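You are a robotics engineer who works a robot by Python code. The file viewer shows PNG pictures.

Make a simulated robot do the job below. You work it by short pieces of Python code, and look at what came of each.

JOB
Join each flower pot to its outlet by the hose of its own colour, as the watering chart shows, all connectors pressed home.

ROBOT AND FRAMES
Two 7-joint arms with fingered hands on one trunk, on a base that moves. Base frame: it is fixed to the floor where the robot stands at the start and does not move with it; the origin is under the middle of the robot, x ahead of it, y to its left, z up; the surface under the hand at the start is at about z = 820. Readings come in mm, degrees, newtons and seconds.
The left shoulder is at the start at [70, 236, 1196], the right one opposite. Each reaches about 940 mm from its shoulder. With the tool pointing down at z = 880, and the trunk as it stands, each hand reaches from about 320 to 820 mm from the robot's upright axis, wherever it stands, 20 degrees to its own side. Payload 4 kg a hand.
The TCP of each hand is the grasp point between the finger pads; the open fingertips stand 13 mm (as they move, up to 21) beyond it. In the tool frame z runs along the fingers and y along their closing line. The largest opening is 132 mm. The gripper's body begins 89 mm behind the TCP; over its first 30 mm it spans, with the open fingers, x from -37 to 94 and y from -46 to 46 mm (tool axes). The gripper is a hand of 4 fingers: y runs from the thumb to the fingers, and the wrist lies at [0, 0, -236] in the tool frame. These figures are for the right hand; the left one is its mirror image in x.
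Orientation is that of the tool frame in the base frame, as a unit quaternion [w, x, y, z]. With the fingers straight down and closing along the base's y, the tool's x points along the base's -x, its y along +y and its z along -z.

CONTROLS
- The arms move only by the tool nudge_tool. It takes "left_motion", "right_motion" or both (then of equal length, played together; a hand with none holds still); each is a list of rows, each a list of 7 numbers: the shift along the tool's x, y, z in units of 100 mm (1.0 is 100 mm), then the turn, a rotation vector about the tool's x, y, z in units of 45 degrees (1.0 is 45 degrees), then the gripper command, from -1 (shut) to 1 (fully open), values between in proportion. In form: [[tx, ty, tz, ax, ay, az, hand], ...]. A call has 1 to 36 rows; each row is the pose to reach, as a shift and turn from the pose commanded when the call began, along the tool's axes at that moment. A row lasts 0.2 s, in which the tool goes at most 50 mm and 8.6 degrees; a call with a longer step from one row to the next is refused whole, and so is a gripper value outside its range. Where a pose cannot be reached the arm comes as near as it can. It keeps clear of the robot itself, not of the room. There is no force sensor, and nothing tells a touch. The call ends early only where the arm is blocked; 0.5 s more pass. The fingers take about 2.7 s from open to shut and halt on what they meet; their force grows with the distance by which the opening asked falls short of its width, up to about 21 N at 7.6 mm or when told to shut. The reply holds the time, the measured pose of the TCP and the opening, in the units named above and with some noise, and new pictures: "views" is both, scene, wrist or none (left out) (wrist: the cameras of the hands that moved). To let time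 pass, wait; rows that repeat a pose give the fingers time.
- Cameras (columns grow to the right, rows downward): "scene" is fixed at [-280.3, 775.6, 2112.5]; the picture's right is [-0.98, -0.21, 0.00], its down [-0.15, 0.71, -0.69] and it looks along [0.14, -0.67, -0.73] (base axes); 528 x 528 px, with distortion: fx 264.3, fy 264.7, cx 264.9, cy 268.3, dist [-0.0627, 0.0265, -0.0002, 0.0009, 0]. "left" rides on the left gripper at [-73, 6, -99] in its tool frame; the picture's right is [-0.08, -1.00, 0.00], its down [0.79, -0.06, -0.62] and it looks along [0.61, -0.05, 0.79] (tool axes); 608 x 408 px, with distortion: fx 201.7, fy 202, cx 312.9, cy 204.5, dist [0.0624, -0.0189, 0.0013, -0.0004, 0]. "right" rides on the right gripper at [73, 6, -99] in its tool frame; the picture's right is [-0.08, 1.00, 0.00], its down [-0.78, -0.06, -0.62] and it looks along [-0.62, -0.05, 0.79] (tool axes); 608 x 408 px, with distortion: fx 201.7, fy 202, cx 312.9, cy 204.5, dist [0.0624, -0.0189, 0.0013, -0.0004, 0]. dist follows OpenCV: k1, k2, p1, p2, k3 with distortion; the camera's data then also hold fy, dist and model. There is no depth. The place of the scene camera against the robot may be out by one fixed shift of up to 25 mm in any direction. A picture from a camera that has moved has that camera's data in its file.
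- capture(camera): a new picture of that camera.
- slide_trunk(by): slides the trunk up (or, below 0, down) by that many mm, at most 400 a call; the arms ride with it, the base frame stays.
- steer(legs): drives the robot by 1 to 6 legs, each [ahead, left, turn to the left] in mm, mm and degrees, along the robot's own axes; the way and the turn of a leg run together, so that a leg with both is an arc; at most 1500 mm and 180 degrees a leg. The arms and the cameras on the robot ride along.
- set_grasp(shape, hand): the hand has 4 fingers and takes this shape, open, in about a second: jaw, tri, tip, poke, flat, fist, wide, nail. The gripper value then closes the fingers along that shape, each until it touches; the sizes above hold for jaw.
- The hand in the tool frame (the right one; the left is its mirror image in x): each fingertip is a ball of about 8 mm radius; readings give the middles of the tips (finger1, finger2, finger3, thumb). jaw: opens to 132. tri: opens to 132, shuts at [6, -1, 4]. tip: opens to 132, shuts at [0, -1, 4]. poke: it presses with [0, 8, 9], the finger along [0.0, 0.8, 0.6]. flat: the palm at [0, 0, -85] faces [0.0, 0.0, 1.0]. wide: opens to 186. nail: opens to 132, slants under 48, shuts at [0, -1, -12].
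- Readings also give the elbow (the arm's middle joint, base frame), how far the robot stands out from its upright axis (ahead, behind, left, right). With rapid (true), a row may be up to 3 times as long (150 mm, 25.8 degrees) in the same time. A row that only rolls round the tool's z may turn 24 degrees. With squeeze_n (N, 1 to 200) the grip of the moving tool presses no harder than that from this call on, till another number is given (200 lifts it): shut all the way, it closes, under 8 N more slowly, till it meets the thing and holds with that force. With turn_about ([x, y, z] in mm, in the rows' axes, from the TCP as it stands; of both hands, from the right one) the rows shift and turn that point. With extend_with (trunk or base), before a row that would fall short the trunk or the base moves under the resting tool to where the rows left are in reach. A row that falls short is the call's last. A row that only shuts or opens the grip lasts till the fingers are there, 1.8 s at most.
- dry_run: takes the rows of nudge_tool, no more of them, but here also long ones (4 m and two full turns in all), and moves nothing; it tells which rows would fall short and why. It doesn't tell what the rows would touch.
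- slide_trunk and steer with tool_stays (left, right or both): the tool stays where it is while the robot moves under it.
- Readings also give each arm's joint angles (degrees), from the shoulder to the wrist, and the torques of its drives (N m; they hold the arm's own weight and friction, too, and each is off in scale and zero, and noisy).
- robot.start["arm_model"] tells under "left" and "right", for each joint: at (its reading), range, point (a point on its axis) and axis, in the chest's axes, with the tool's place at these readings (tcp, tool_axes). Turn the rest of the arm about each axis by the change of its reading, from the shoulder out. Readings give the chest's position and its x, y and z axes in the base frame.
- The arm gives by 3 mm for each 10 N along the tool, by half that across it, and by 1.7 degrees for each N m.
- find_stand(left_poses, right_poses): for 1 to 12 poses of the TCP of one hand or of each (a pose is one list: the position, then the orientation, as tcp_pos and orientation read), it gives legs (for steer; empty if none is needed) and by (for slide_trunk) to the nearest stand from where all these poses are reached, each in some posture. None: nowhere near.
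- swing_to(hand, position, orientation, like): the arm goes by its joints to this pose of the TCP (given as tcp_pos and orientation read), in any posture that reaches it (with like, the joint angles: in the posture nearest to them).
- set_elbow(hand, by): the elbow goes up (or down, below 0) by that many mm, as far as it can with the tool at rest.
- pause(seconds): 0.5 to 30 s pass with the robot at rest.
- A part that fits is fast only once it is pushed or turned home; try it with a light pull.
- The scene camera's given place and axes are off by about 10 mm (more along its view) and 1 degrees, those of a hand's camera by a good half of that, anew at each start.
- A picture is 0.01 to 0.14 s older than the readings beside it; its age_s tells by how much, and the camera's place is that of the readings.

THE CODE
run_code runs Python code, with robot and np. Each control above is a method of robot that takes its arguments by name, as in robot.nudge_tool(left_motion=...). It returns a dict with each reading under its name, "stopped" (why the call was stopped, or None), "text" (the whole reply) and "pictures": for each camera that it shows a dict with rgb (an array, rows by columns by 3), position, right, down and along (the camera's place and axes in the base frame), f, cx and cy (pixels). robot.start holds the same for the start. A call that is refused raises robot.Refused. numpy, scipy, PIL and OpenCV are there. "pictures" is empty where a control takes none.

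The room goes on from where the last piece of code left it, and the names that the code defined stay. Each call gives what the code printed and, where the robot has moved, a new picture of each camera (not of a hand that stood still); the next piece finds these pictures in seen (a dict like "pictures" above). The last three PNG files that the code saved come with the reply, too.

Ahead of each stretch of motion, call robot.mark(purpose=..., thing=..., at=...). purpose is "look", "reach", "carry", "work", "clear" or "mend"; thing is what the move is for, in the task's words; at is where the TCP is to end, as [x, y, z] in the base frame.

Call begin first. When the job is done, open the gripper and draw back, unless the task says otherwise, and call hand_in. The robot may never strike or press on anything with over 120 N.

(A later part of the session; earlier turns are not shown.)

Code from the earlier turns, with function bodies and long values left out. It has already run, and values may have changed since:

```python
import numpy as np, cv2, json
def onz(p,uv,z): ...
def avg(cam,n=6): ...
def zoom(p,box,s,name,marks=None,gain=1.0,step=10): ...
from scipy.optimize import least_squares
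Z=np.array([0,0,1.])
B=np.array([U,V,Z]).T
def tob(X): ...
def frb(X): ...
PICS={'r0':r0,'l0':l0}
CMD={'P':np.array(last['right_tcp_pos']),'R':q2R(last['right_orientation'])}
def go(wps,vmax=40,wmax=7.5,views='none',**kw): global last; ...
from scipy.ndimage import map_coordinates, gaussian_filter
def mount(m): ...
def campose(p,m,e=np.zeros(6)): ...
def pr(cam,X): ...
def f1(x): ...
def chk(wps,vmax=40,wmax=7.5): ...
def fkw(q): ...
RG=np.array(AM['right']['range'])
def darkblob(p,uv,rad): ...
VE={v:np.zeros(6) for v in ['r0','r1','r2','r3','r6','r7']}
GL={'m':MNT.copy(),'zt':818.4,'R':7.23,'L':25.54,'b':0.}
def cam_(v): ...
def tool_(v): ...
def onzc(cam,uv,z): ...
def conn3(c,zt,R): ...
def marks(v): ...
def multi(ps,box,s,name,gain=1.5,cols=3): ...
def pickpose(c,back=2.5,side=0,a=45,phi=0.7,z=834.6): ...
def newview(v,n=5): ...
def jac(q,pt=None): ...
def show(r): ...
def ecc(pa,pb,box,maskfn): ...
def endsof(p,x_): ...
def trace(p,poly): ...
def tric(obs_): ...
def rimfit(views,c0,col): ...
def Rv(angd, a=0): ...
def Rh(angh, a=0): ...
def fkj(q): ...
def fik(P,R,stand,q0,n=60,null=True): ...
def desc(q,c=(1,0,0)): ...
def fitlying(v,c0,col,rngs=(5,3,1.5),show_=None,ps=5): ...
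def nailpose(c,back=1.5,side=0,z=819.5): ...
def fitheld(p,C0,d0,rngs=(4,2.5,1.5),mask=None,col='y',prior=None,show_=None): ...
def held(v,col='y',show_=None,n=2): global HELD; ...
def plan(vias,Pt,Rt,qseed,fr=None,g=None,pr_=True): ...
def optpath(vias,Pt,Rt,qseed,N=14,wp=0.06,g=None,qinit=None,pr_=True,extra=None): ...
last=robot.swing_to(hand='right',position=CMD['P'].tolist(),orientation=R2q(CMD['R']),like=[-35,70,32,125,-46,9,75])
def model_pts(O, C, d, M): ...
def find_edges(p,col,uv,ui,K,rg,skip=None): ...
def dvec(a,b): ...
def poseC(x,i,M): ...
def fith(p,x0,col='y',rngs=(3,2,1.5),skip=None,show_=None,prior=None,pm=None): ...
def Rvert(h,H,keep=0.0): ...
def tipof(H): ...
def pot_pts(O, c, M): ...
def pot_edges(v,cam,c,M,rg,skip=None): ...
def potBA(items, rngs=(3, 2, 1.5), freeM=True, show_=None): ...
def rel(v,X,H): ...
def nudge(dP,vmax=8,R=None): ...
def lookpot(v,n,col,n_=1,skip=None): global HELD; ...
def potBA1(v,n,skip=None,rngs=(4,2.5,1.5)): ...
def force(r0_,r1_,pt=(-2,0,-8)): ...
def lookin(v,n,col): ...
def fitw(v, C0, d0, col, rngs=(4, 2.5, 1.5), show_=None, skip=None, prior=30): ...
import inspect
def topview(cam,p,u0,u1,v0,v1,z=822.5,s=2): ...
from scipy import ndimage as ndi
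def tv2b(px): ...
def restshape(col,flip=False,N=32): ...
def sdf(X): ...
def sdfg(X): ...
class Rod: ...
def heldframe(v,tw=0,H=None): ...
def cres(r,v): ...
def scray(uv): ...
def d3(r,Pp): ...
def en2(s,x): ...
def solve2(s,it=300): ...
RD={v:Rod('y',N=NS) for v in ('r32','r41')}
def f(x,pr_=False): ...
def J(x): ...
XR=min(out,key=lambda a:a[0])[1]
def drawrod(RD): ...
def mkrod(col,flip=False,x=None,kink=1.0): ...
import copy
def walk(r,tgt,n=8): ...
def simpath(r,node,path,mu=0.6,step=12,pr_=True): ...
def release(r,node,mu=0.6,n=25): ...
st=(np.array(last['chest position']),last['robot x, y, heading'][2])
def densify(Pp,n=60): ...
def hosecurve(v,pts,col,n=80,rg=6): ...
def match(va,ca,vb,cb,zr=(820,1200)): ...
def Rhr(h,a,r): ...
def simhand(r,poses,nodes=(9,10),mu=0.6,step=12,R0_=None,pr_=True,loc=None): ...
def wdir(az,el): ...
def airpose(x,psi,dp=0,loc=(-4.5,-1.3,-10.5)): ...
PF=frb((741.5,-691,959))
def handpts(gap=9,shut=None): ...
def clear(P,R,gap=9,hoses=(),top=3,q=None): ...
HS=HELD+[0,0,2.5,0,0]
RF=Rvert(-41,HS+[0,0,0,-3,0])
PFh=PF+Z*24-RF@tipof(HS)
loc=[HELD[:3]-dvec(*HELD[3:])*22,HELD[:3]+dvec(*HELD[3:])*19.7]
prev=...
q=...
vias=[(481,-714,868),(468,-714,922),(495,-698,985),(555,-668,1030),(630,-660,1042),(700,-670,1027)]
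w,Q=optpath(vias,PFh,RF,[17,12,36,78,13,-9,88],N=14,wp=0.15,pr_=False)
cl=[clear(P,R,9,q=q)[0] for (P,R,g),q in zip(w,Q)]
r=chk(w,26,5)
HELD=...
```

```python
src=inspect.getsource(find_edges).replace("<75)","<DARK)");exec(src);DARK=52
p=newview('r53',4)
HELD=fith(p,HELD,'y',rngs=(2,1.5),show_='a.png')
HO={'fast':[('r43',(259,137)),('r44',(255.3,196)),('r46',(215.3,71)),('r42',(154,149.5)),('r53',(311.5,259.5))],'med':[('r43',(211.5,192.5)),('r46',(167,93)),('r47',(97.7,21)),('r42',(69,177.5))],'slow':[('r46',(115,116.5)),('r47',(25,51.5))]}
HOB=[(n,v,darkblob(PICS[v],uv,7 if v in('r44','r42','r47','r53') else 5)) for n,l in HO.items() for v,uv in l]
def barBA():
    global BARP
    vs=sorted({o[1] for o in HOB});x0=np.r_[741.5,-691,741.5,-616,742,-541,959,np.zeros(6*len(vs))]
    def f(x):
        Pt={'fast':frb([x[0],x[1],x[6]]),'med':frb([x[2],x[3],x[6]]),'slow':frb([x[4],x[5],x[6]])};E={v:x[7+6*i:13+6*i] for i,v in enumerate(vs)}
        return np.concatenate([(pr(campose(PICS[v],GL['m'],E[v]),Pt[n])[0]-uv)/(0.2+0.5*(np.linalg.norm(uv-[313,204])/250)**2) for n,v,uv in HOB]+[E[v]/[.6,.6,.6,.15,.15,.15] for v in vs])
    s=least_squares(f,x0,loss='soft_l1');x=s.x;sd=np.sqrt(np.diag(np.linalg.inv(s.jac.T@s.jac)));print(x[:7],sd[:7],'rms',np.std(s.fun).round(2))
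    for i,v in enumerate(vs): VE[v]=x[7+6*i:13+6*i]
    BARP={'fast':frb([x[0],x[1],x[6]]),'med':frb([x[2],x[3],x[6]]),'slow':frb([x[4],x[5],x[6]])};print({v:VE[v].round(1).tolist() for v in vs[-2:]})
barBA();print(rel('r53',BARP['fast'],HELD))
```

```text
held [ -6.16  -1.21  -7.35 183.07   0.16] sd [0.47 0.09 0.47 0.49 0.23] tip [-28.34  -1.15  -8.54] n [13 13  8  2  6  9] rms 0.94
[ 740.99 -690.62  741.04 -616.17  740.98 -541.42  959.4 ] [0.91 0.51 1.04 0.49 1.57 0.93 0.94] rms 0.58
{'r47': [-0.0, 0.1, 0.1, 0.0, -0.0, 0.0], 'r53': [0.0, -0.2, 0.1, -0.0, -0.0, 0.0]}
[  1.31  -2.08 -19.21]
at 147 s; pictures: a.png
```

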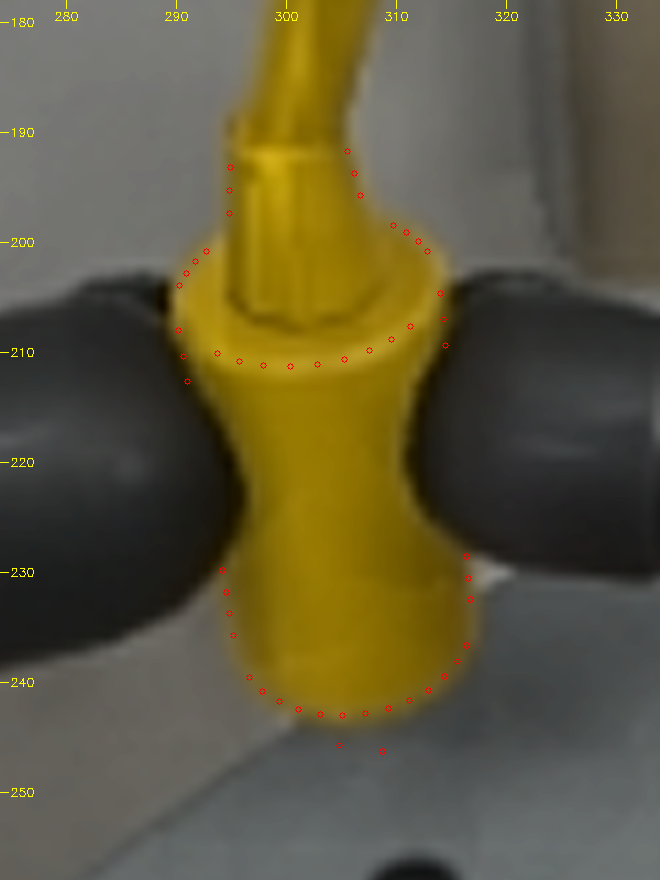

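```python
def lookbar(v,n,col,uv0=None,n_=1):
    global HELD
    p=newview(v,n_);H=fith(p,HELD,col=col,rngs=(2,1.5),skip=lambda uv,K:K==3,prior=[0.7,1,0.7,2,2],show_='a.png')
    c=cam_(v);u0=pr(c,BARP[n])[0];uv=darkblob(p,u0 if uv0 is None else uv0,7);X=onzc(c,uv,BARP[n][2]);print('hole seen',tob(X),'px',uv,'pred',u0)
    zoom(p,(265,195,355,285),11,'b.png',gain=1.5,marks=np.vstack([uv,pr(mount(GL['m']),tipof(H))]));d=rel(v,X,H);print('hole - tip',d);return d,H
HELD=np.array([-5.7,-1.17,-7.95,183.07,0.16]);d=rel('r53',BARP['fast'],HELD);print(d)
robot.mark(purpose='work',thing='yellow connector into the outlet FAST',at=(CMD['P']+frb(d)-Z*9).round().tolist())
nudge(frb(d+[0,0,5.5]),vmax=7)
d,H=lookbar('r54','fast','y',n_=2)
```

```text
[  1.79  -2.43 -19.67]
stop None t 148.1 tcp [ 749.1 -697.4  993.4] gap 8.6 q [48.6, -6.1, 86.0, 79.3, -21.6, -13.1, 42.6] tau [17.96, 7.0, -8.2, 5.02, -1.74, 0.72, -0.13] elb [ 378. -246. 1044.] chest z 1272.7
  err [-0.2   2.26 -2.04] [ 0.43 -0.13  0.45]
held [ -5.8   -0.98  -7.77 183.11   0.44] sd [0.37 0.11 0.39 0.56 0.33] tip [-27.98  -0.81  -8.98] n [10  5  8  0  6  9] rms 0.95
hole seen [ 741.97 -691.7   959.4 ] px [310.53 249.68] pred [310.24 251.36]
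hole - tip [ 0.29 -1.68 -6.18]
at 148 s; pictures: scene, right, a.png, b.png
```

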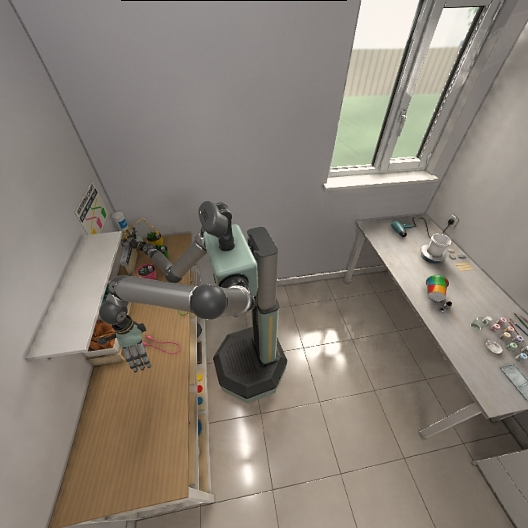

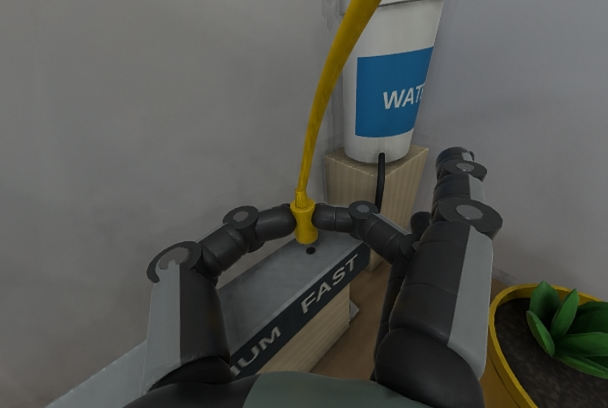

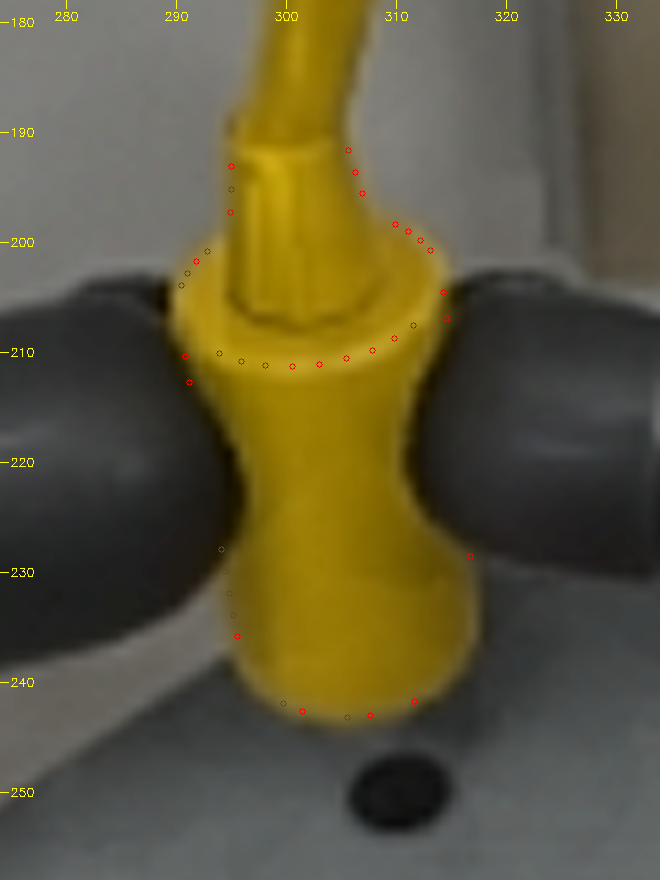

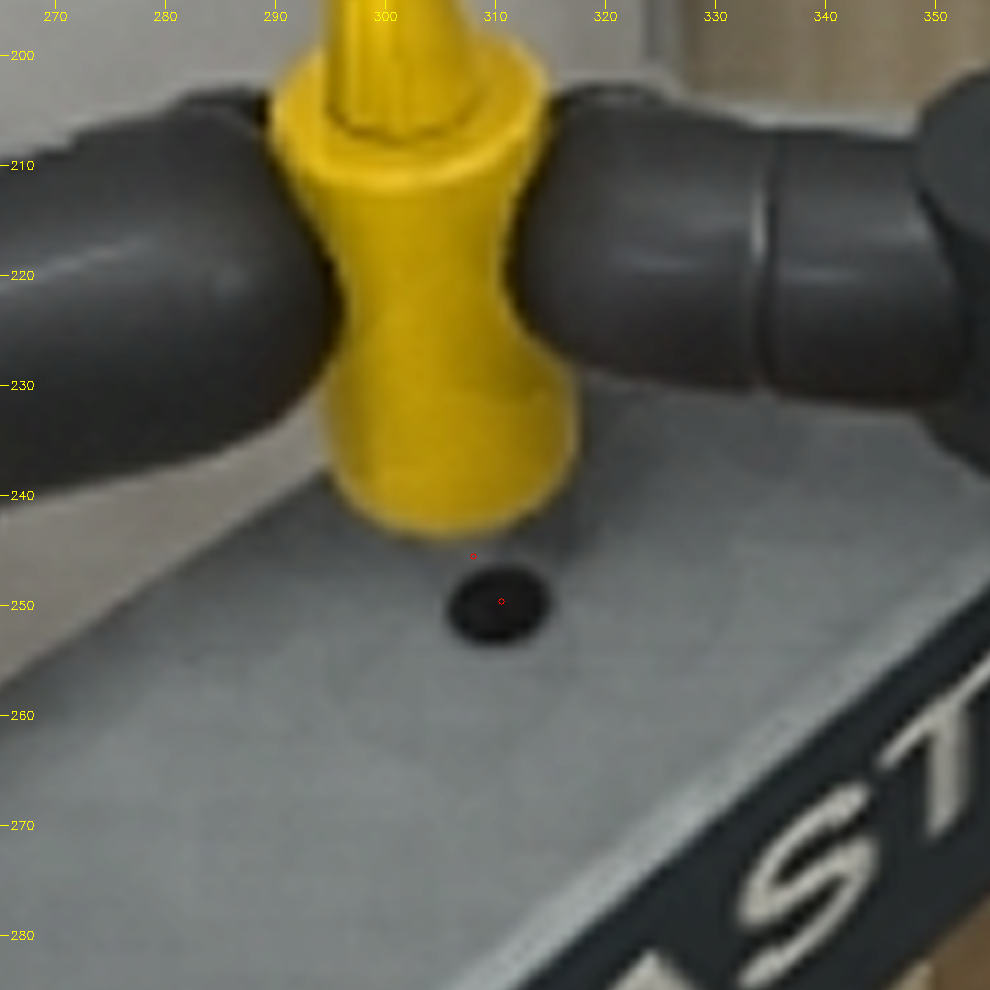

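```python
def holefit(p,uv,rad=4.3):
    G=p['rgb'].astype(float).mean(2);c=np.array(uv,float);a=np.linspace(0,2*np.pi,24,endpoint=False);dirs=np.c_[np.cos(a),np.sin(a)]
    for it in range(3):
        ts=np.arange(1,rad+3.5,.05);Q=c+dirs[:,None]*ts[None,:,None];g=map_coordinates(G,[Q[...,1],Q[...,0]],order=3);lo=np.median(g[:,0]);hi=g[:,-20:].mean(1)
        j=(g>((lo+hi)/2)[:,None]).argmax(1);E=c+dirs*ts[j][:,None];el=cv2.fitEllipse(E.astype(np.float32));c=np.array(el[0])
    return c,np.array(el[1])
p=newview('r54',5);H=fith(p,HELD,col='y',rngs=(2,1.5),skip=lambda uv,K:K==3,prior=[0.7,1,0.7,2,2])
uv,ax=holefit(p,(310.3,250));X=onzc(cam_('r54'),uv,959.4);print(uv,ax,tob(X),rel('r54',X,H),tob(tool_('r54')[0]))
uv3,ax3=holefit(PICS['r53'],(311.5,259.5));X3=onzc(cam_('r53'),uv3,959.4);print(uv3,ax3,tob(X3),tob(tool_('r53')[0]))
```

```text
held [ -5.57  -0.93  -7.95 182.94   0.51] sd [0.34 0.1  0.36 0.53 0.33] tip [-27.76  -0.73  -9.09] n [9 4 8 0 6 9] rms 0.64
[310.33 250.2 ] [7.3  9.65] [ 741.72 -691.31  959.4 ] [ 0.17 -1.29 -6.4 ] [ 747.71 -696.97  993.49]
[311.49 259.7 ] [7.34 8.9 ] [ 740.93 -690.58  959.4 ] [ 745.15 -695.45 1006.89]
at 148 s; pictures: none, as the robot has not moved
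```

```python
HELD=H;r_free=last;X54=X
P0=CMD['P']+frb([0.15,-1.45,0]);R0=CMD['R']
go([(P0-Z*2.5,R0,-1),(P0-Z*10,R0,-1)],vmax=2.5)
force(r_free,last)
def lookin2(v,X,col):
    p=newview(v,2);H=fith(p,HELD,col=col,rngs=(2,1.5),skip=lambda uv,K:K==3,prior=[0.6,1,0.6,2,2]);d=rel(v,X,H);print('hole - tip',d);zoom(p,(265,185,355,275),11,'b.png',gain=1.6,marks=pr(cam_(v),X));return d,H
d,H=lookin2('r55',X54,'y')
```

```text
stop None t 149.4 tcp [ 750.  -700.   983.4] gap 8.6 q [48.6, -5.5, 87.2, 77.6, -22.6, -12.1, 41.8] tau [16.36, 5.75, -7.2, 3.34, -1.37, 0.05, -0.06] elb [ 380. -250. 1046.] chest z 1271.9
  err [ 0.6   1.12 -2.04] [ 0.32 -0.15  0.04]
force on hand [-1.  -0.9  2.9]
held [ -5.67  -0.97  -7.81 184.58   1.02] sd [0.32 0.09 0.33 0.53 0.32] tip [-27.81  -0.57  -9.58] n [9 8 8 0 6 9] rms 0.83
hole - tip [-1.48  0.4   2.34]
at 150 s; pictures: scene, right, b.png
```

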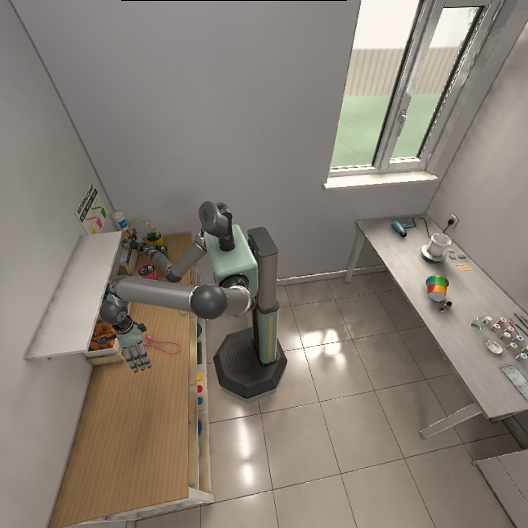

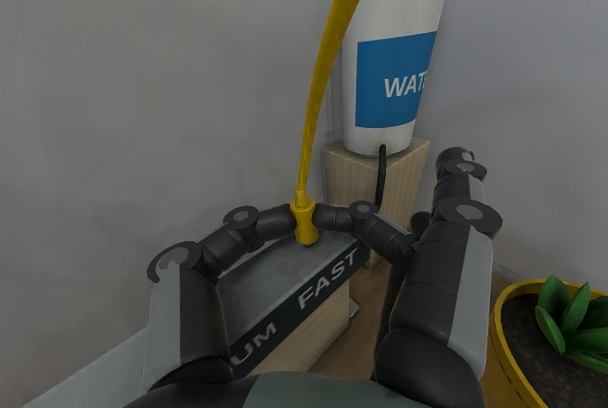

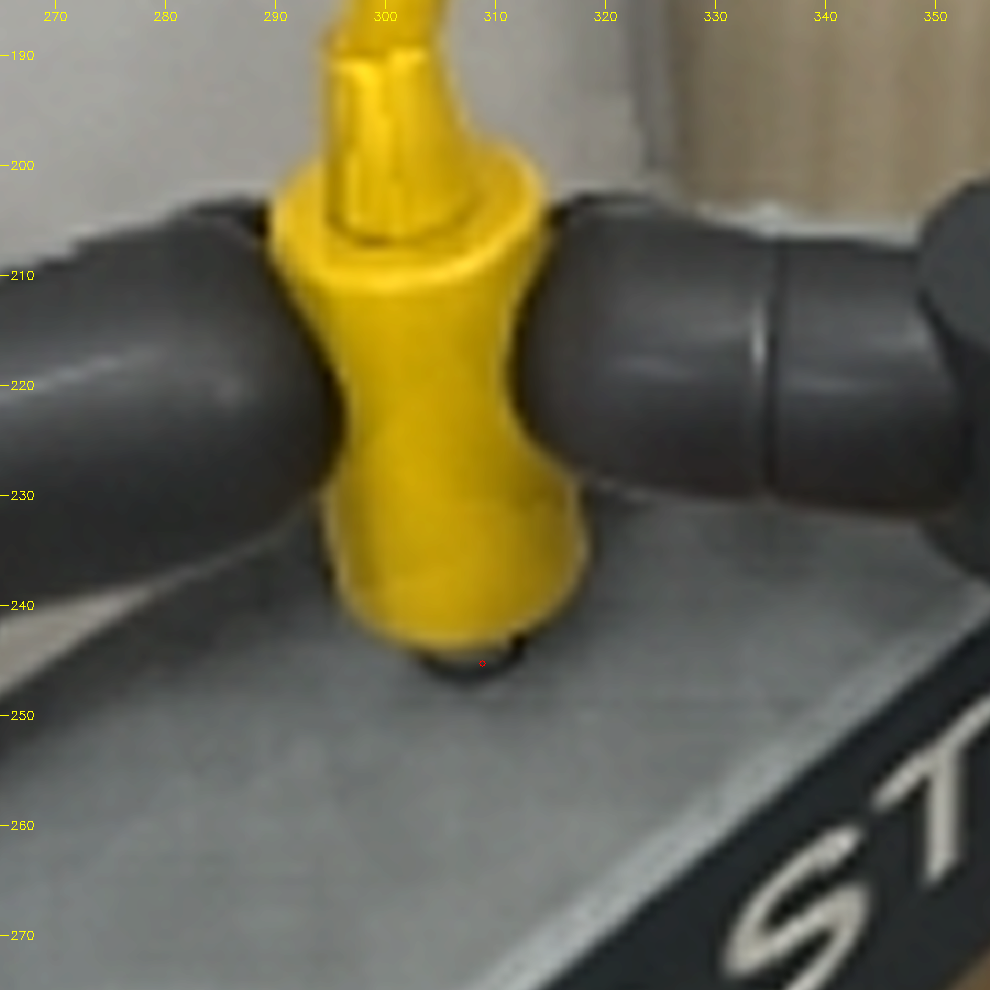

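```python
P0=CMD['P']+frb([-1.5,0.7,0])
go([(P0-Z*2,R0,-1),(P0-Z*10,R0,-1)],vmax=2.5)
force(r_free,last);d,H=lookin2('r56',X54,'y')
```

```text
stop None t 151.0 tcp [ 748.4 -697.6  977.3] gap 8.1 q [47.9, -5.3, 87.4, 76.6, -23.3, -11.0, 42.0] tau [14.24, 3.89, -5.42, 3.06, -0.79, -0.44, -0.06] elb [ 379. -253. 1038.] chest z 1271.9
  err [0.53 2.84 1.86] [ 0.03 -0.16  0.12]
force on hand [ 3.3 -4.5  5.4]
held [ -5.77  -1.1   -6.9  182.36   0.44] sd [0.36 0.11 0.37 0.5  0.41] tip [-27.96  -0.92  -7.82] n [5 9 8 0 6 9] rms 0.78
hole - tip [-1.57  1.    8.86]
at 151 s; pictures: scene, right, b.png
```

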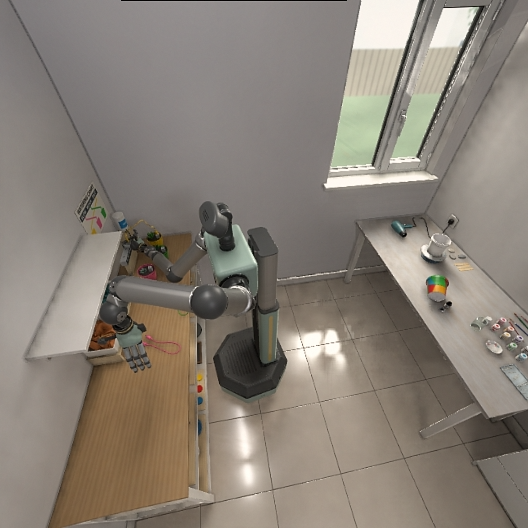

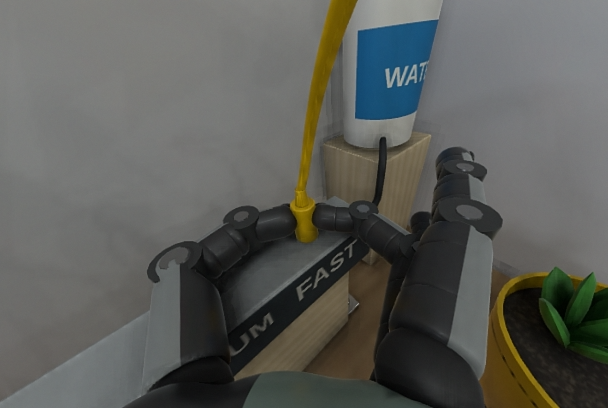

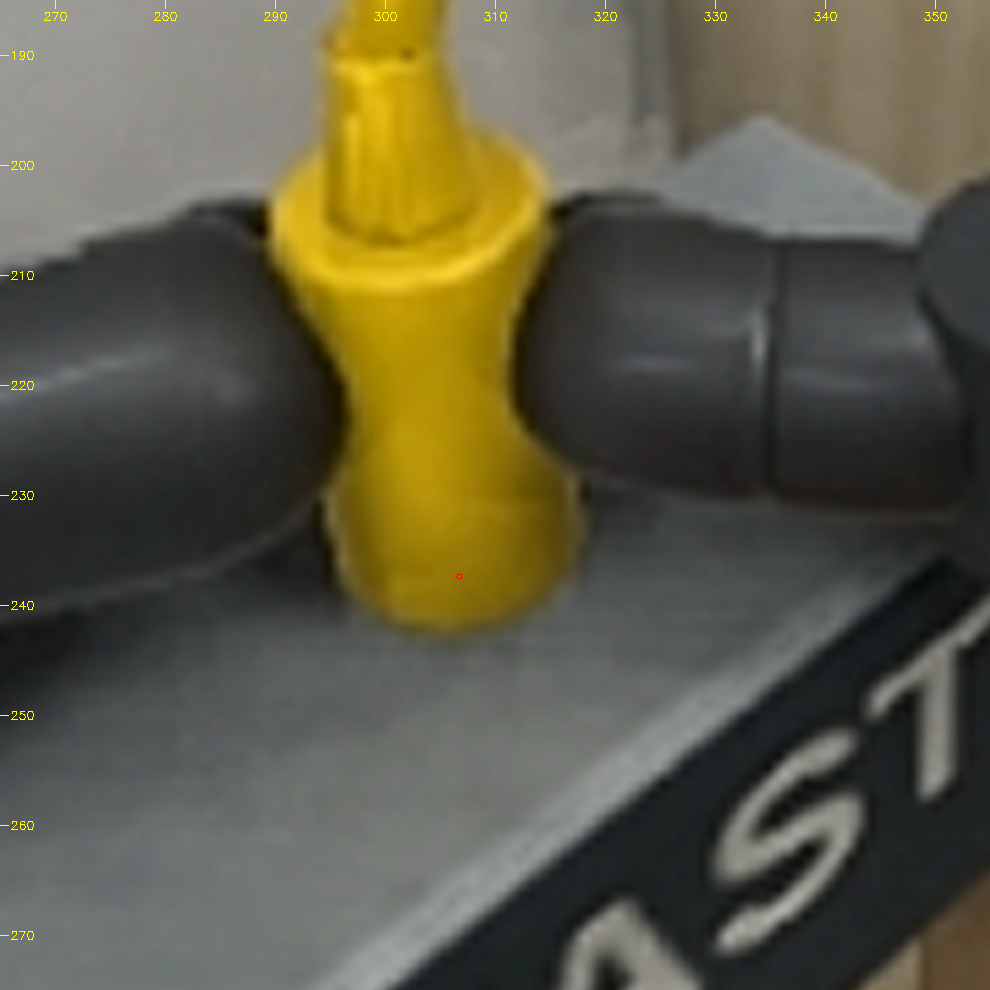

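```python
ref=PICS['r53']['rgb'].astype(float)
# mask of the hand in the picture (fixed in the image): drawn by hand, generous
HM=np.zeros((408,608),np.uint8)
cv2.fillPoly(HM,[np.array([(140,408),(143,250),(180,235),(222,200),(285,198),(288,180),(320,180),(322,198),(385,198),(420,200),(430,140),(510,140),(510,408)]),],1)
cv2.fillPoly(HM,[np.array([(236,368),(232,330),(226,278),(255,258),(292,243),(300,250),(318,248),(325,236),(348,238),(366,252),(386,268),(378,310),(371,345),(368,374),(300,368)])],0)
def barpts(v0,v1,uf):
    vv,zz=np.meshgrid(np.arange(v0,v1,0.8),np.arange(918,962,0.8));A_=np.c_[np.full(vv.size,uf),vv.ravel(),zz.ravel()];return A_
def bardiff(va,vb,pts,pri=(3,3,3,.2,.2,.2),show_=None):
    Ga,Gb=[ndi.gaussian_filter(np.log(PICS[v]['rgb'].astype(float).mean(2)+8),0.7) for v in (va,vb)];Ga=Ga-ndi.gaussian_filter(Ga,5);Gb=Gb-ndi.gaussian_filter(Gb,5)
    X=pts@B.T;ua=pr(cam_(va),X);ub=pr(campose(PICS[vb],GL['m'],np.zeros(6)),X);Hd=ndi.binary_dilation(HM,iterations=3).astype(float)
    ok=(map_coordinates(Hd,ua.T[::-1],order=0,cval=1)<.5)&(map_coordinates(Hd,ub.T[::-1],order=0,cval=1)<.5);X=X[ok];ga=map_coordinates(Ga,ua[ok].T[::-1],order=3)
    def f(x): u=pr(campose(PICS[vb],GL['m'],x[:6]),X);return np.r_[(map_coordinates(Gb,u.T[::-1],order=1)-ga*x[6])/0.25,x[:6]/np.array(pri)]
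    s=least_squares(f,np.r_[np.zeros(6),1],loss='soft_l1',diff_step=None,x_scale=[1,1,1,.2,.2,.2,.1],jac='3-point');return s.x,np.std(s.fun)*.25,ok.sum(),np.sqrt(np.diag(np.linalg.inv(s.jac.T@s.jac)))[:3]
c=cam_('r54');print([tob(onzc(c,uv,959.4)).round(1) for uv in [(330,272.5),(350,256),(312,287.5)]])
for uf in (722,724):
    for vb in ('r53','r55','r56'):
        x,rms,n,sd=bardiff('r54',vb,barpts(-725,-600,uf));print(uf,vb,tob(x[:3]).round(2),x[3:].round(2),round(rms,3),n,sd)
zoom(PICS['r54'],(220,220,400,380),6,'a.png',gain=1.6,marks=pr(c,np.array([[723,v,z] for v in np.arange(-732,-600,12) for z in (959.4,923)])@B.T))
```

```text
[array([ 719.6, -689.2,  959.4]), array([ 719.2, -707.4,  959.4]), array([ 719.8, -674.6,  959.4])]
722 r53 [ 0.34 -0.78  0.56] [ 0.11 -0.09  0.04  0.93] 0.057 6565 [0.1  0.13 0.13]
722 r55 [-1.46  0.57 -0.15] [ 0.04  0.   -0.03  0.96] 0.037 6311 [0.07 0.06 0.1 ]
722 r56 [-1.32  1.25 -0.85] [ 0.07 -0.03 -0.03  0.95] 0.048 6102 [0.07 0.05 0.1 ]
724 r53 [ 0.21 -0.75  1.03] [ 0.13 -0.14  0.04  0.94] 0.059 6636 [0.12 0.15 0.13]
724 r55 [-1.38  0.53 -0.5 ] [ 0.02  0.08 -0.03  0.96] 0.037 6362 [0.09 0.08 0.11]
724 r56 [-1.2   1.23 -1.54] [0.04 0.2  0.   0.94] 0.047 6112 [0.08 0.06 0.1 ]
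at 151 s; pictures: a.png
```

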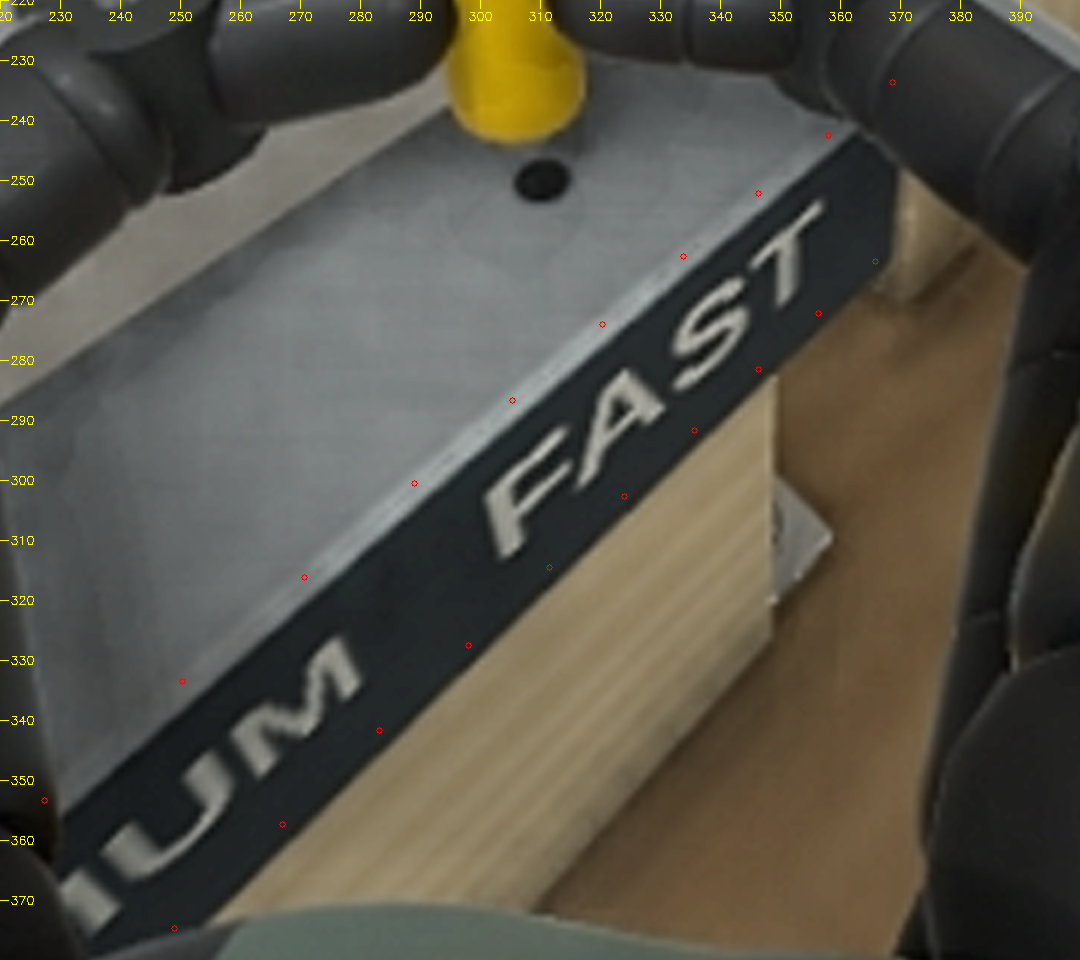

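```python
def barlook(v,X,col,vref,v0,v1):
    p=newview(v,2);H=fith(p,HELD,col=col,rngs=(2,1.5),skip=lambda uv,K:K==3,prior=[0.6,1,0.6,2,2]);x,rms,n,sd=bardiff(vref,v,barpts(v0,v1,721.5));VE[v]=x[:6];d=rel(v,X,H)
    print('view err',tob(x[:3]),'rms %.3f'%rms,'hole - tip',d);zoom(p,(265,185,355,275),11,'b.png',gain=1.6,marks=pr(cam_(v),X));return d,H
go([(CMD['P']-Z*10,R0,-1)],vmax=2.5)
force(r_free,last);d,H=barlook('r57',X54,'y','r54',-725,-600)
```

```text
stop None t 152.1 tcp [ 747.8 -696.4  974.4] gap 8.2 q [47.5, -4.8, 87.4, 75.2, -23.7, -9.6, 42.0] tau [8.63, 0.62, -1.23, -1.99, 1.56, -2.31, -0.2] elb [ 375. -256. 1037.] chest z 1273.3
  err [-0.07  3.97  8.96] [-0.38 -0.66  0.03]
t: 152.1
left_tcp_pos: [266.6, 445.8, 1241.3]
left_orientation: [0.0, -0.287, 0.958, -0.001]
left_finger_gap: 131.8
left_shape: jaw
left_fingertips: [[-23.4, 73.8, 5.3], [0.1, 73.6, 4.9], [22.9, 73.5, 4.8], [0.0, -76.7, 4.1]]
left_joint angles: [-18.5, 146.0, 34.9, 104.3, -76.0, 50.6, -131.9]
left_joint torques: [11.4, 7.27, 5.28, -3.9, 0.25, 0.13, -0.05]
left_elbow: [-29.6, 383.3, 1545.7]
right_tcp_pos: [962.9, -342.2, 974.4]
right_orientation: [0.103, 0.694, -0.113, 0.704]
right_finger_gap: 8.2
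right_shape: nail
right_fingertips: [[23.3, 82.5, 2.1], [0.2, 10.7, -11.3], [-22.7, 79.1, 3.6], [0
force on hand [-0.5 -2.8 17. ]
held [ -4.22  -0.79  -7.26 182.59   1.26] sd [0.48 0.17 0.52 0.66 0.6 ] tip [-26.4   -0.3   -8.26] n [6 3 7 0 6 9] rms 0.95
view err [-1.18  1.03 -1.62] rms 0.052 hole - tip [ 0.61 -0.26  9.72]
at 152 s; pictures: scene, right, b.png
```

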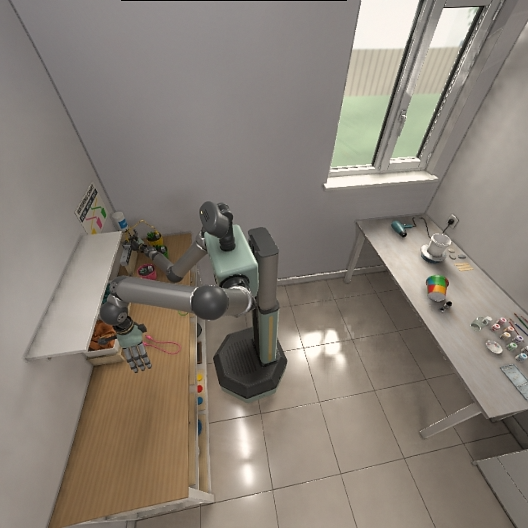

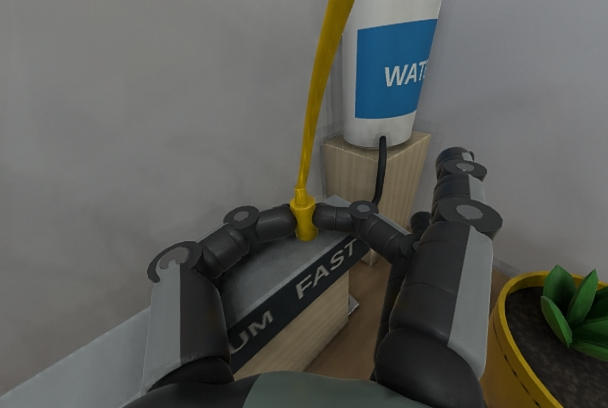

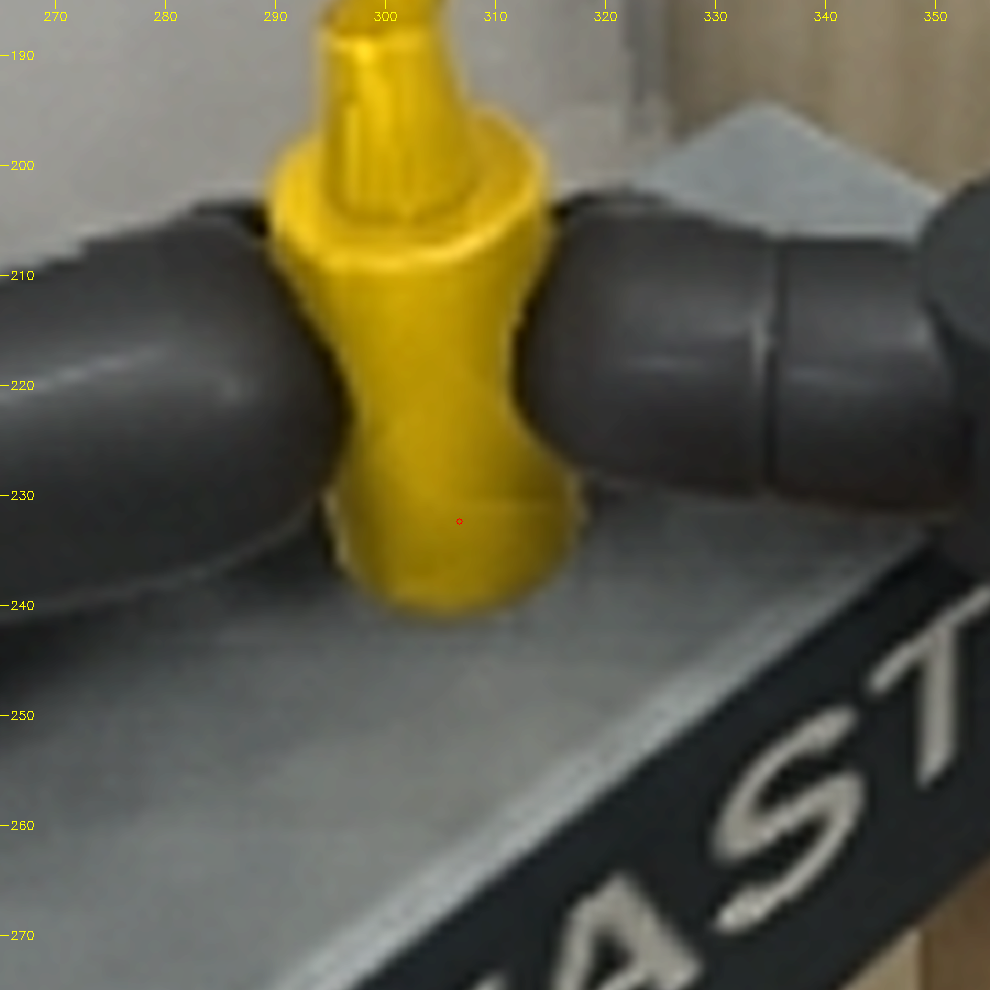

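```python
go([(CMD['P']+Z*18.5,R0,-1)],vmax=5)
force(r_free,last);d,H=barlook('r58',X54,'y','r54',-725,-600)
```

```text
stop None t 153.3 tcp [ 747.5 -697.3  978.3] gap 8.0 q [47.9, -5.8, 87.0, 77.8, -22.8, -11.7, 42.3] tau [20.85, 7.75, -11.53, 7.18, -3.37, 1.51, 0.01] elb [ 376. -246. 1042.] chest z 1273.4
  err [-0.43  3.15 -5.64] [0.27 0.07 0.2 ]
force on hand [ 1.2 -2.3 -6.6]
held [ -5.15  -0.68  -7.21 182.12   1.03] sd [0.39 0.1  0.4  0.53 0.36] tip [-27.34  -0.28  -8.03] n [8 7 8 0 6 9] rms 0.86
view err [-1.36  0.51  0.18] rms 0.045 hole - tip [ 0.66 -0.06  8.62]
at 153 s; pictures: scene, right, left, b.png
```

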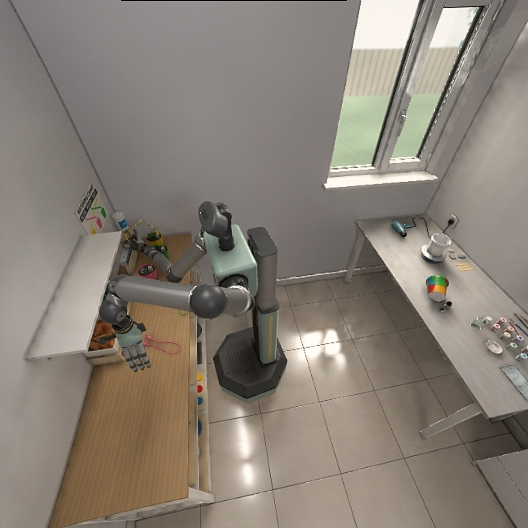

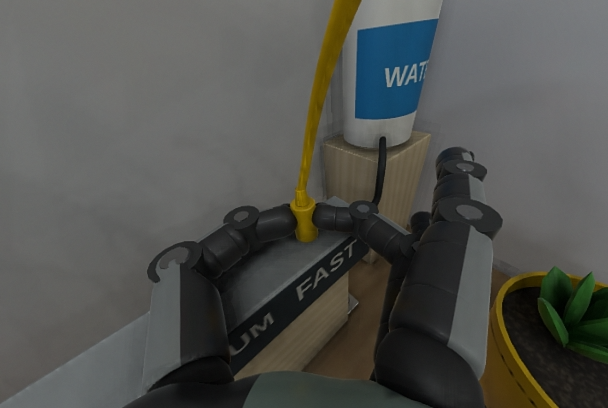

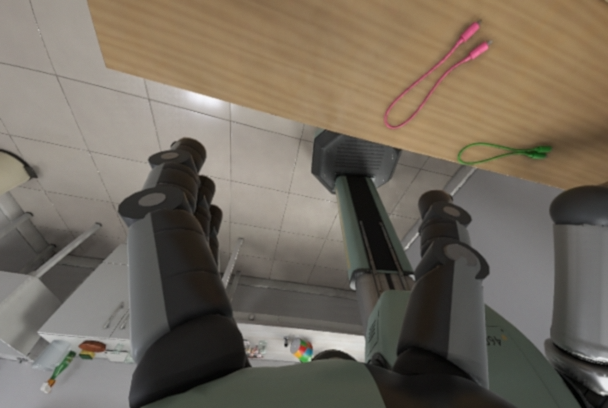

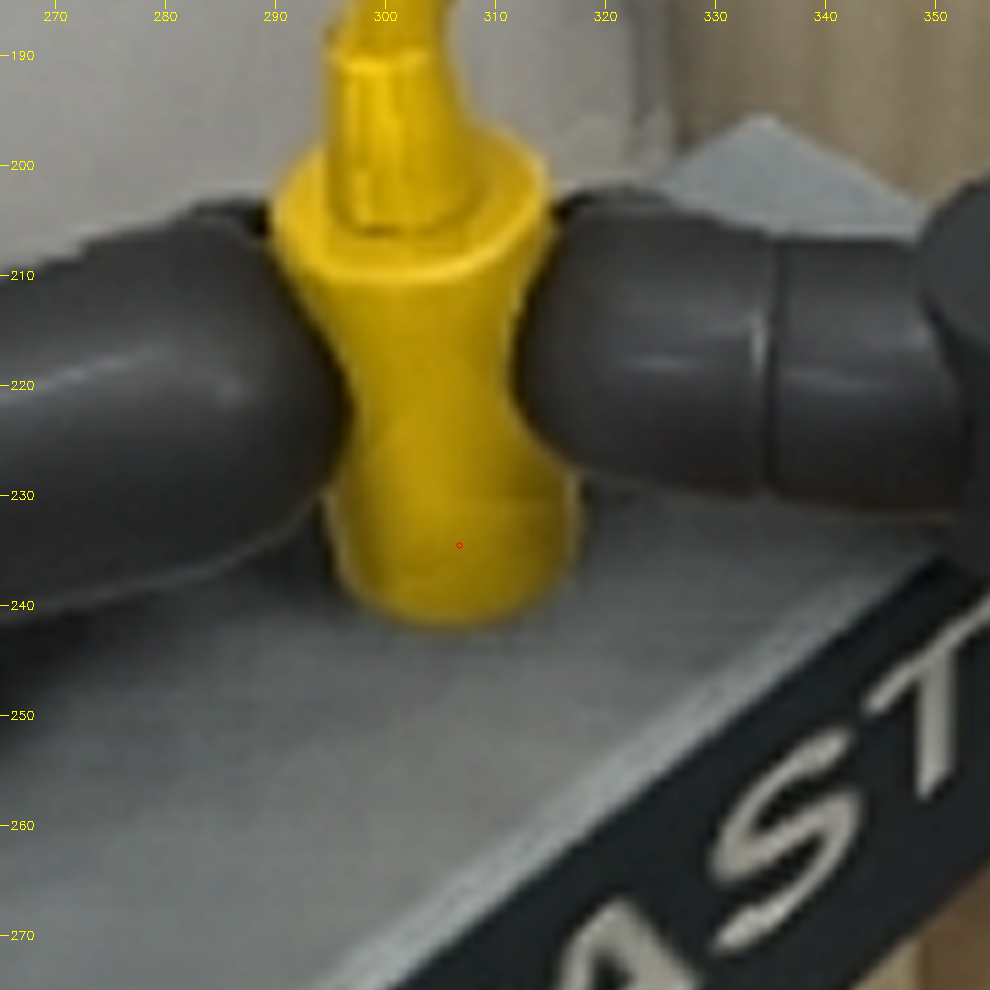

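```python
l58=avg('left',6);zoom(l58,(450,120,570,190),9,'a.png',gain=1.6)
zoom(PICS['r48'],(0,295,50,350),16,'b.png',gain=1.5,step=5)
for uv in [(547,150),(540,157),(528,152),(500,150),(462,158),(470,145),(480,162)]: print(uv,tob(onz(l58,uv,827)).round())
c=cam_('r48')
for uv in [(21,312),(19,328),(10,317),(8,333)]: print(uv,tob(onzc(c,uv,827)).round())
```

```text
(547, 150) [ 428. -319.  827.]
(540, 157) [ 408. -320.  827.]
(528, 152) [ 412. -278.  827.]
(500, 150) [ 400. -206.  827.]
(462, 158) [ 358. -129.  827.]
(470, 145) [ 393. -124.  827.]
(480, 162) [ 359. -183.  827.]
(21, 312) [ 433. -329.  827.]
(19, 328) [ 414. -321.  827.]
(10, 317) [ 431. -311.  827.]
(8, 333) [ 413. -303.  827.]
at 153 s; pictures: a.png, b.png
```

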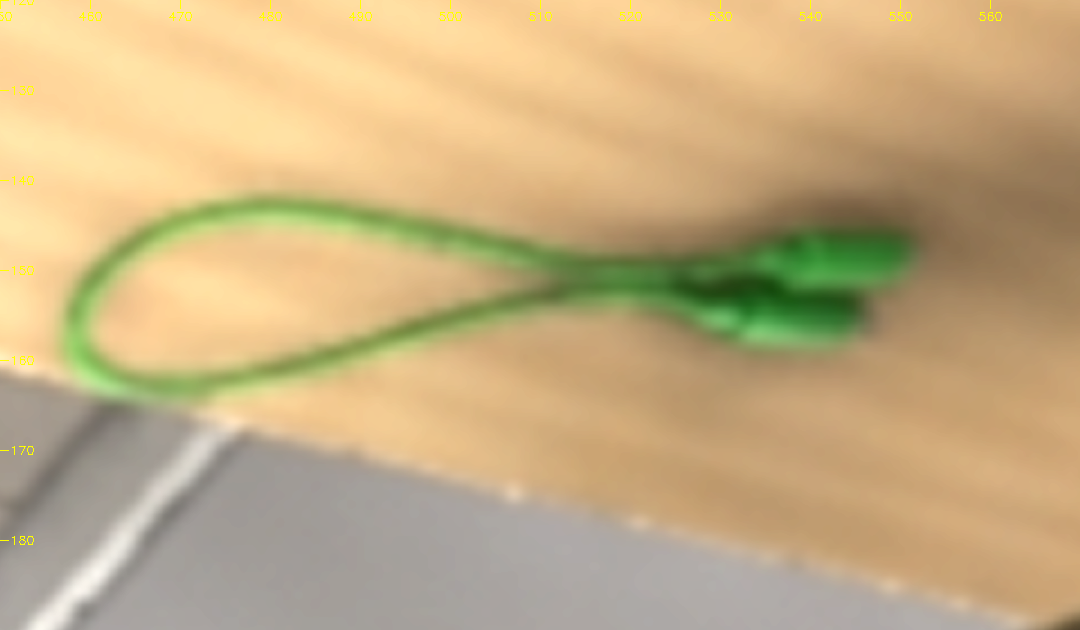

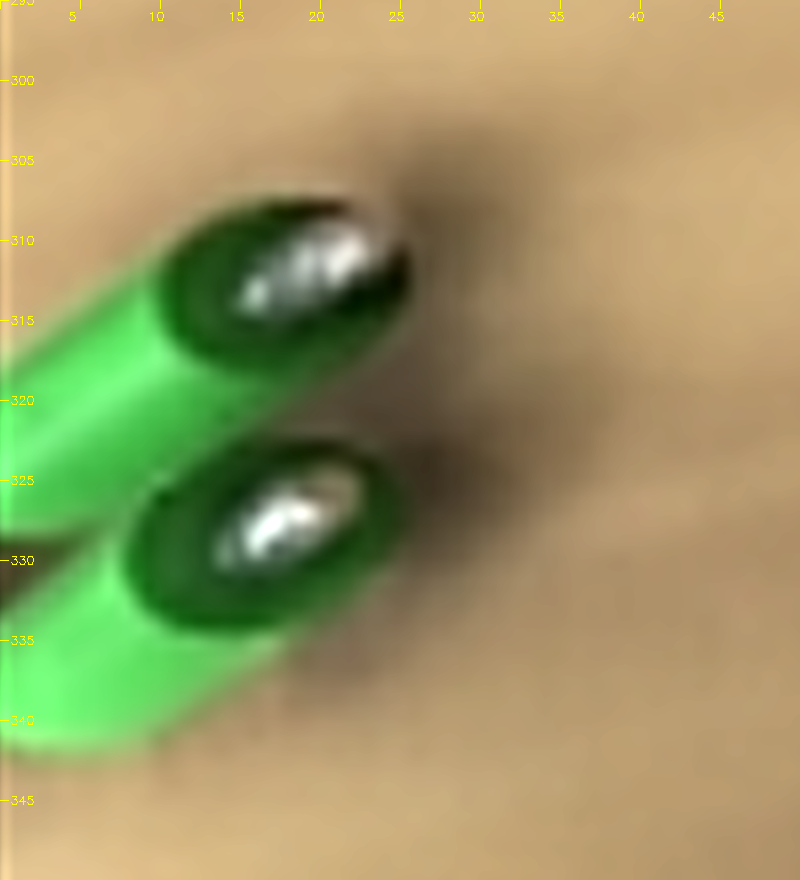

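```python
st=(np.array(last['chest position']),last['robot x, y, heading'][2])
def postures(P,R,n=60,seed=0,show=True):
    rng=np.random.default_rng(seed);L=[]
    for i in range(n):
        q,e,mg,Jp=fik(P,R,st,rng.uniform(RG[:,0]*.8,RG[:,1]*.8),null=(i%2==0))
        if e<0.5 and mg>6 and all(np.abs(q-a).max()>22 for a,_ in L): L.append((q,mg))
    L.sort(key=lambda a:tuple(a[0][[2]]))
    if show:
        for q,mg in L: print(desc(q),round(mg))
    return [a for a,_ in L]
Pp,Rp=nailpose([430,-306,-82],back=4.5,z=830)
print('pick');Lp=postures(Pp,Rp,120)
for h in (-20,10):
    R=Rvert(h,HELD);print('gpot',h);Lg=postures(frb((510,-626.5,940))-R@tipof(HELD),R,50)
```

```text
pick
[  96.   59. -126.  125.  -62.  -14.  153.] tcp [ 429. -301.  828.] z az 174 el -90 pin az -82 el -0 elbow [ 372. -543. 1276.] j5 [ 449. -307. 1141.] j6 [ 430. -301. 1065.] 19
[  76.   63. -101.  124.  -74.  -18.  151.] tcp [ 429. -301.  828.] z az 174 el -90 pin az -82 el -0 elbow [ 350. -559. 1223.] j5 [ 453. -310. 1139.] j6 [ 430. -301. 1065.] 10
gpot -20
[-57.  61.   1. 109.  66. -12. 147.] tcp [ 516. -630.  966.] z az -20 el 3 pin az -10 el -87 elbow [  52. -619. 1155.] j5 [ 217. -536.  942.] j6 [ 294. -549.  955.] 9
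[-36.  10.  40. 113.   1.   3. 119.] tcp [ 516. -630.  966.] z az -20 el 3 pin az -10 el -87 elbow [ -37. -410.  984.] j5 [ 221. -521.  954.] j6 [ 294. -549.  955.] 30
[-17.  -5.  60. 113. -28.   0. 106.] tcp [ 516. -630.  966.] z az -20 el 3 pin az -10 el -87 elbow [  35. -310.  936.] j5 [ 220. -522.  951.] j6 [ 294. -549.  955.] 18
[  9. -12.  89. 110. -59.  -9.  93.] tcp [ 516. -630.  966.] z az -20 el 3 pin az -10 el -87 elbow [ 167. -247.  931.] j5 [ 221. -523.  939.] j6 [ 294. -549.  955.] 11
gpot 10
[-59.  45.  30.  97.  20.  32. 152.] tcp [ 516. -626.  966.] z az 10 el 3 pin az 22 el -87 elbow [ -16. -583. 1127.] j5 [ 211. -643.  972.] j6 [ 284. -667.  955.] 7
[-45.  30.  44.  97. -14.  33. 134.] tcp [ 516. -626.  966.] z az 10 el 3 pin az 22 el -87 elbow [ -29. -522. 1053.] j5 [ 212. -650.  983.] j6 [ 284. -667.  955.] 21
[-24.  18.  64.  93. -54.  23. 113.] tcp [ 516. -626.  966.] z az 10 el 3 pin az 22 el -87 elbow [  31. -450.  973.] j5 [ 210. -668.  980.] j6 [ 284. -667.  955.] 30
at 153 s; pictures: none, as the robot has not moved
```

```python
st0=(np.array(last['chest position']),last['robot x, y, heading'][2])
def postures(P,R,stand,n=60,seed=0,show=True,mgmin=6):
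    rng=np.random.default_rng(seed);L=[]
    for i in range(n):
        q,e,mg,Jp=fik(P,R,stand,rng.uniform(RG[:,0]*.9,RG[:,1]*.9),null=(i%2==0))
        if e<0.5 and mg>mgmin and all(np.abs(q-a[0]).max()>25 for a in L): L.append((q,mg,tob(Jp[3])))
    L.sort(key=lambda a:a[0][2])
    if show:
        for q,mg,el in L: print('   ',q.round(),'elbow',el.round(),round(mg))
    return [a[0] for a in L]
print(tob(fkw(np.array(last['right_joint angles']))[2]).round())
for dz in (0,90,170,-100):
    print('dz',dz);postures(Pp,Rp,(st0[0]+Z*dz,st0[1]),150,mgmin=3)
```

```text
[[ 111. -226. 1273.]
 [ 123. -298. 1273.]
 [ 197. -275. 1204.]
 [ 378. -249. 1040.]
 [ 517. -485.  972.]
 [ 567. -544.  982.]
 [ 609. -580.  982.]]
dz 0
    [ 100.   57. -131.  125.  -59.  -14.  154.] elbow [ 377. -537. 1288.] 16
    [  76.   63. -101.  124.  -74.  -18.  151.] elbow [ 350. -559. 1225.] 10
dz 90
    [  88.   51. -134.  114.  -47.  -18.  148.] elbow [ 398. -511. 1332.] 13
    [ 53.  60. -87. 112. -68. -27. 138.] elbow [ 334. -549. 1243.] 16
    [ -13.    9.   -4.  115.   34. -104.  -26.] elbow [  88. -356. 1022.] 11
    [ -13.   -1.    9.  116.    4. -103.  -11.] elbow [  74. -305. 1019.] 12
dz 170
    [  77.   45. -136.  102.  -37.  -19.  144.] elbow [ 410. -480. 1364.] 11
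    [  58.   53. -107.  100.  -50.  -25.  133.] elbow [ 360. -519. 1314.] 34
    [ 34.  54. -73.  98. -62. -34. 123.] elbow [ 305. -532. 1259.] 22
    [  9.  42. -33.  96. -77. -48. 110.] elbow [ 230. -505. 1184.] 7
    [ -5.   2.  -5.  95.  78. -91. -71.] elbow [ 124. -305. 1095.] 6
    [-12.  -1.   3. 102.  32. -90. -32.] elbow [  81. -304. 1098.] 22
    [-14.  -2.  10. 103.   3. -90. -11.] elbow [  72. -298. 1099.] 21
    [-12.  -4.  17. 103. -27. -90.  11.] elbow [  79. -293. 1098.] 19
    [ -5.  -3.  26.  96. -77. -91.  53.] elbow [ 124. -292. 1095.] 7
dz -100
    [ 103.   64. -112.  133.  -79.   -3.  159.] elbow [ 347. -564. 1201.] 5
    [-48. 130.  28. 134. -53.   1. 163.] elbow [ 358. -516. 1313.] 9
at 153 s; pictures: none, as the robot has not moved
```

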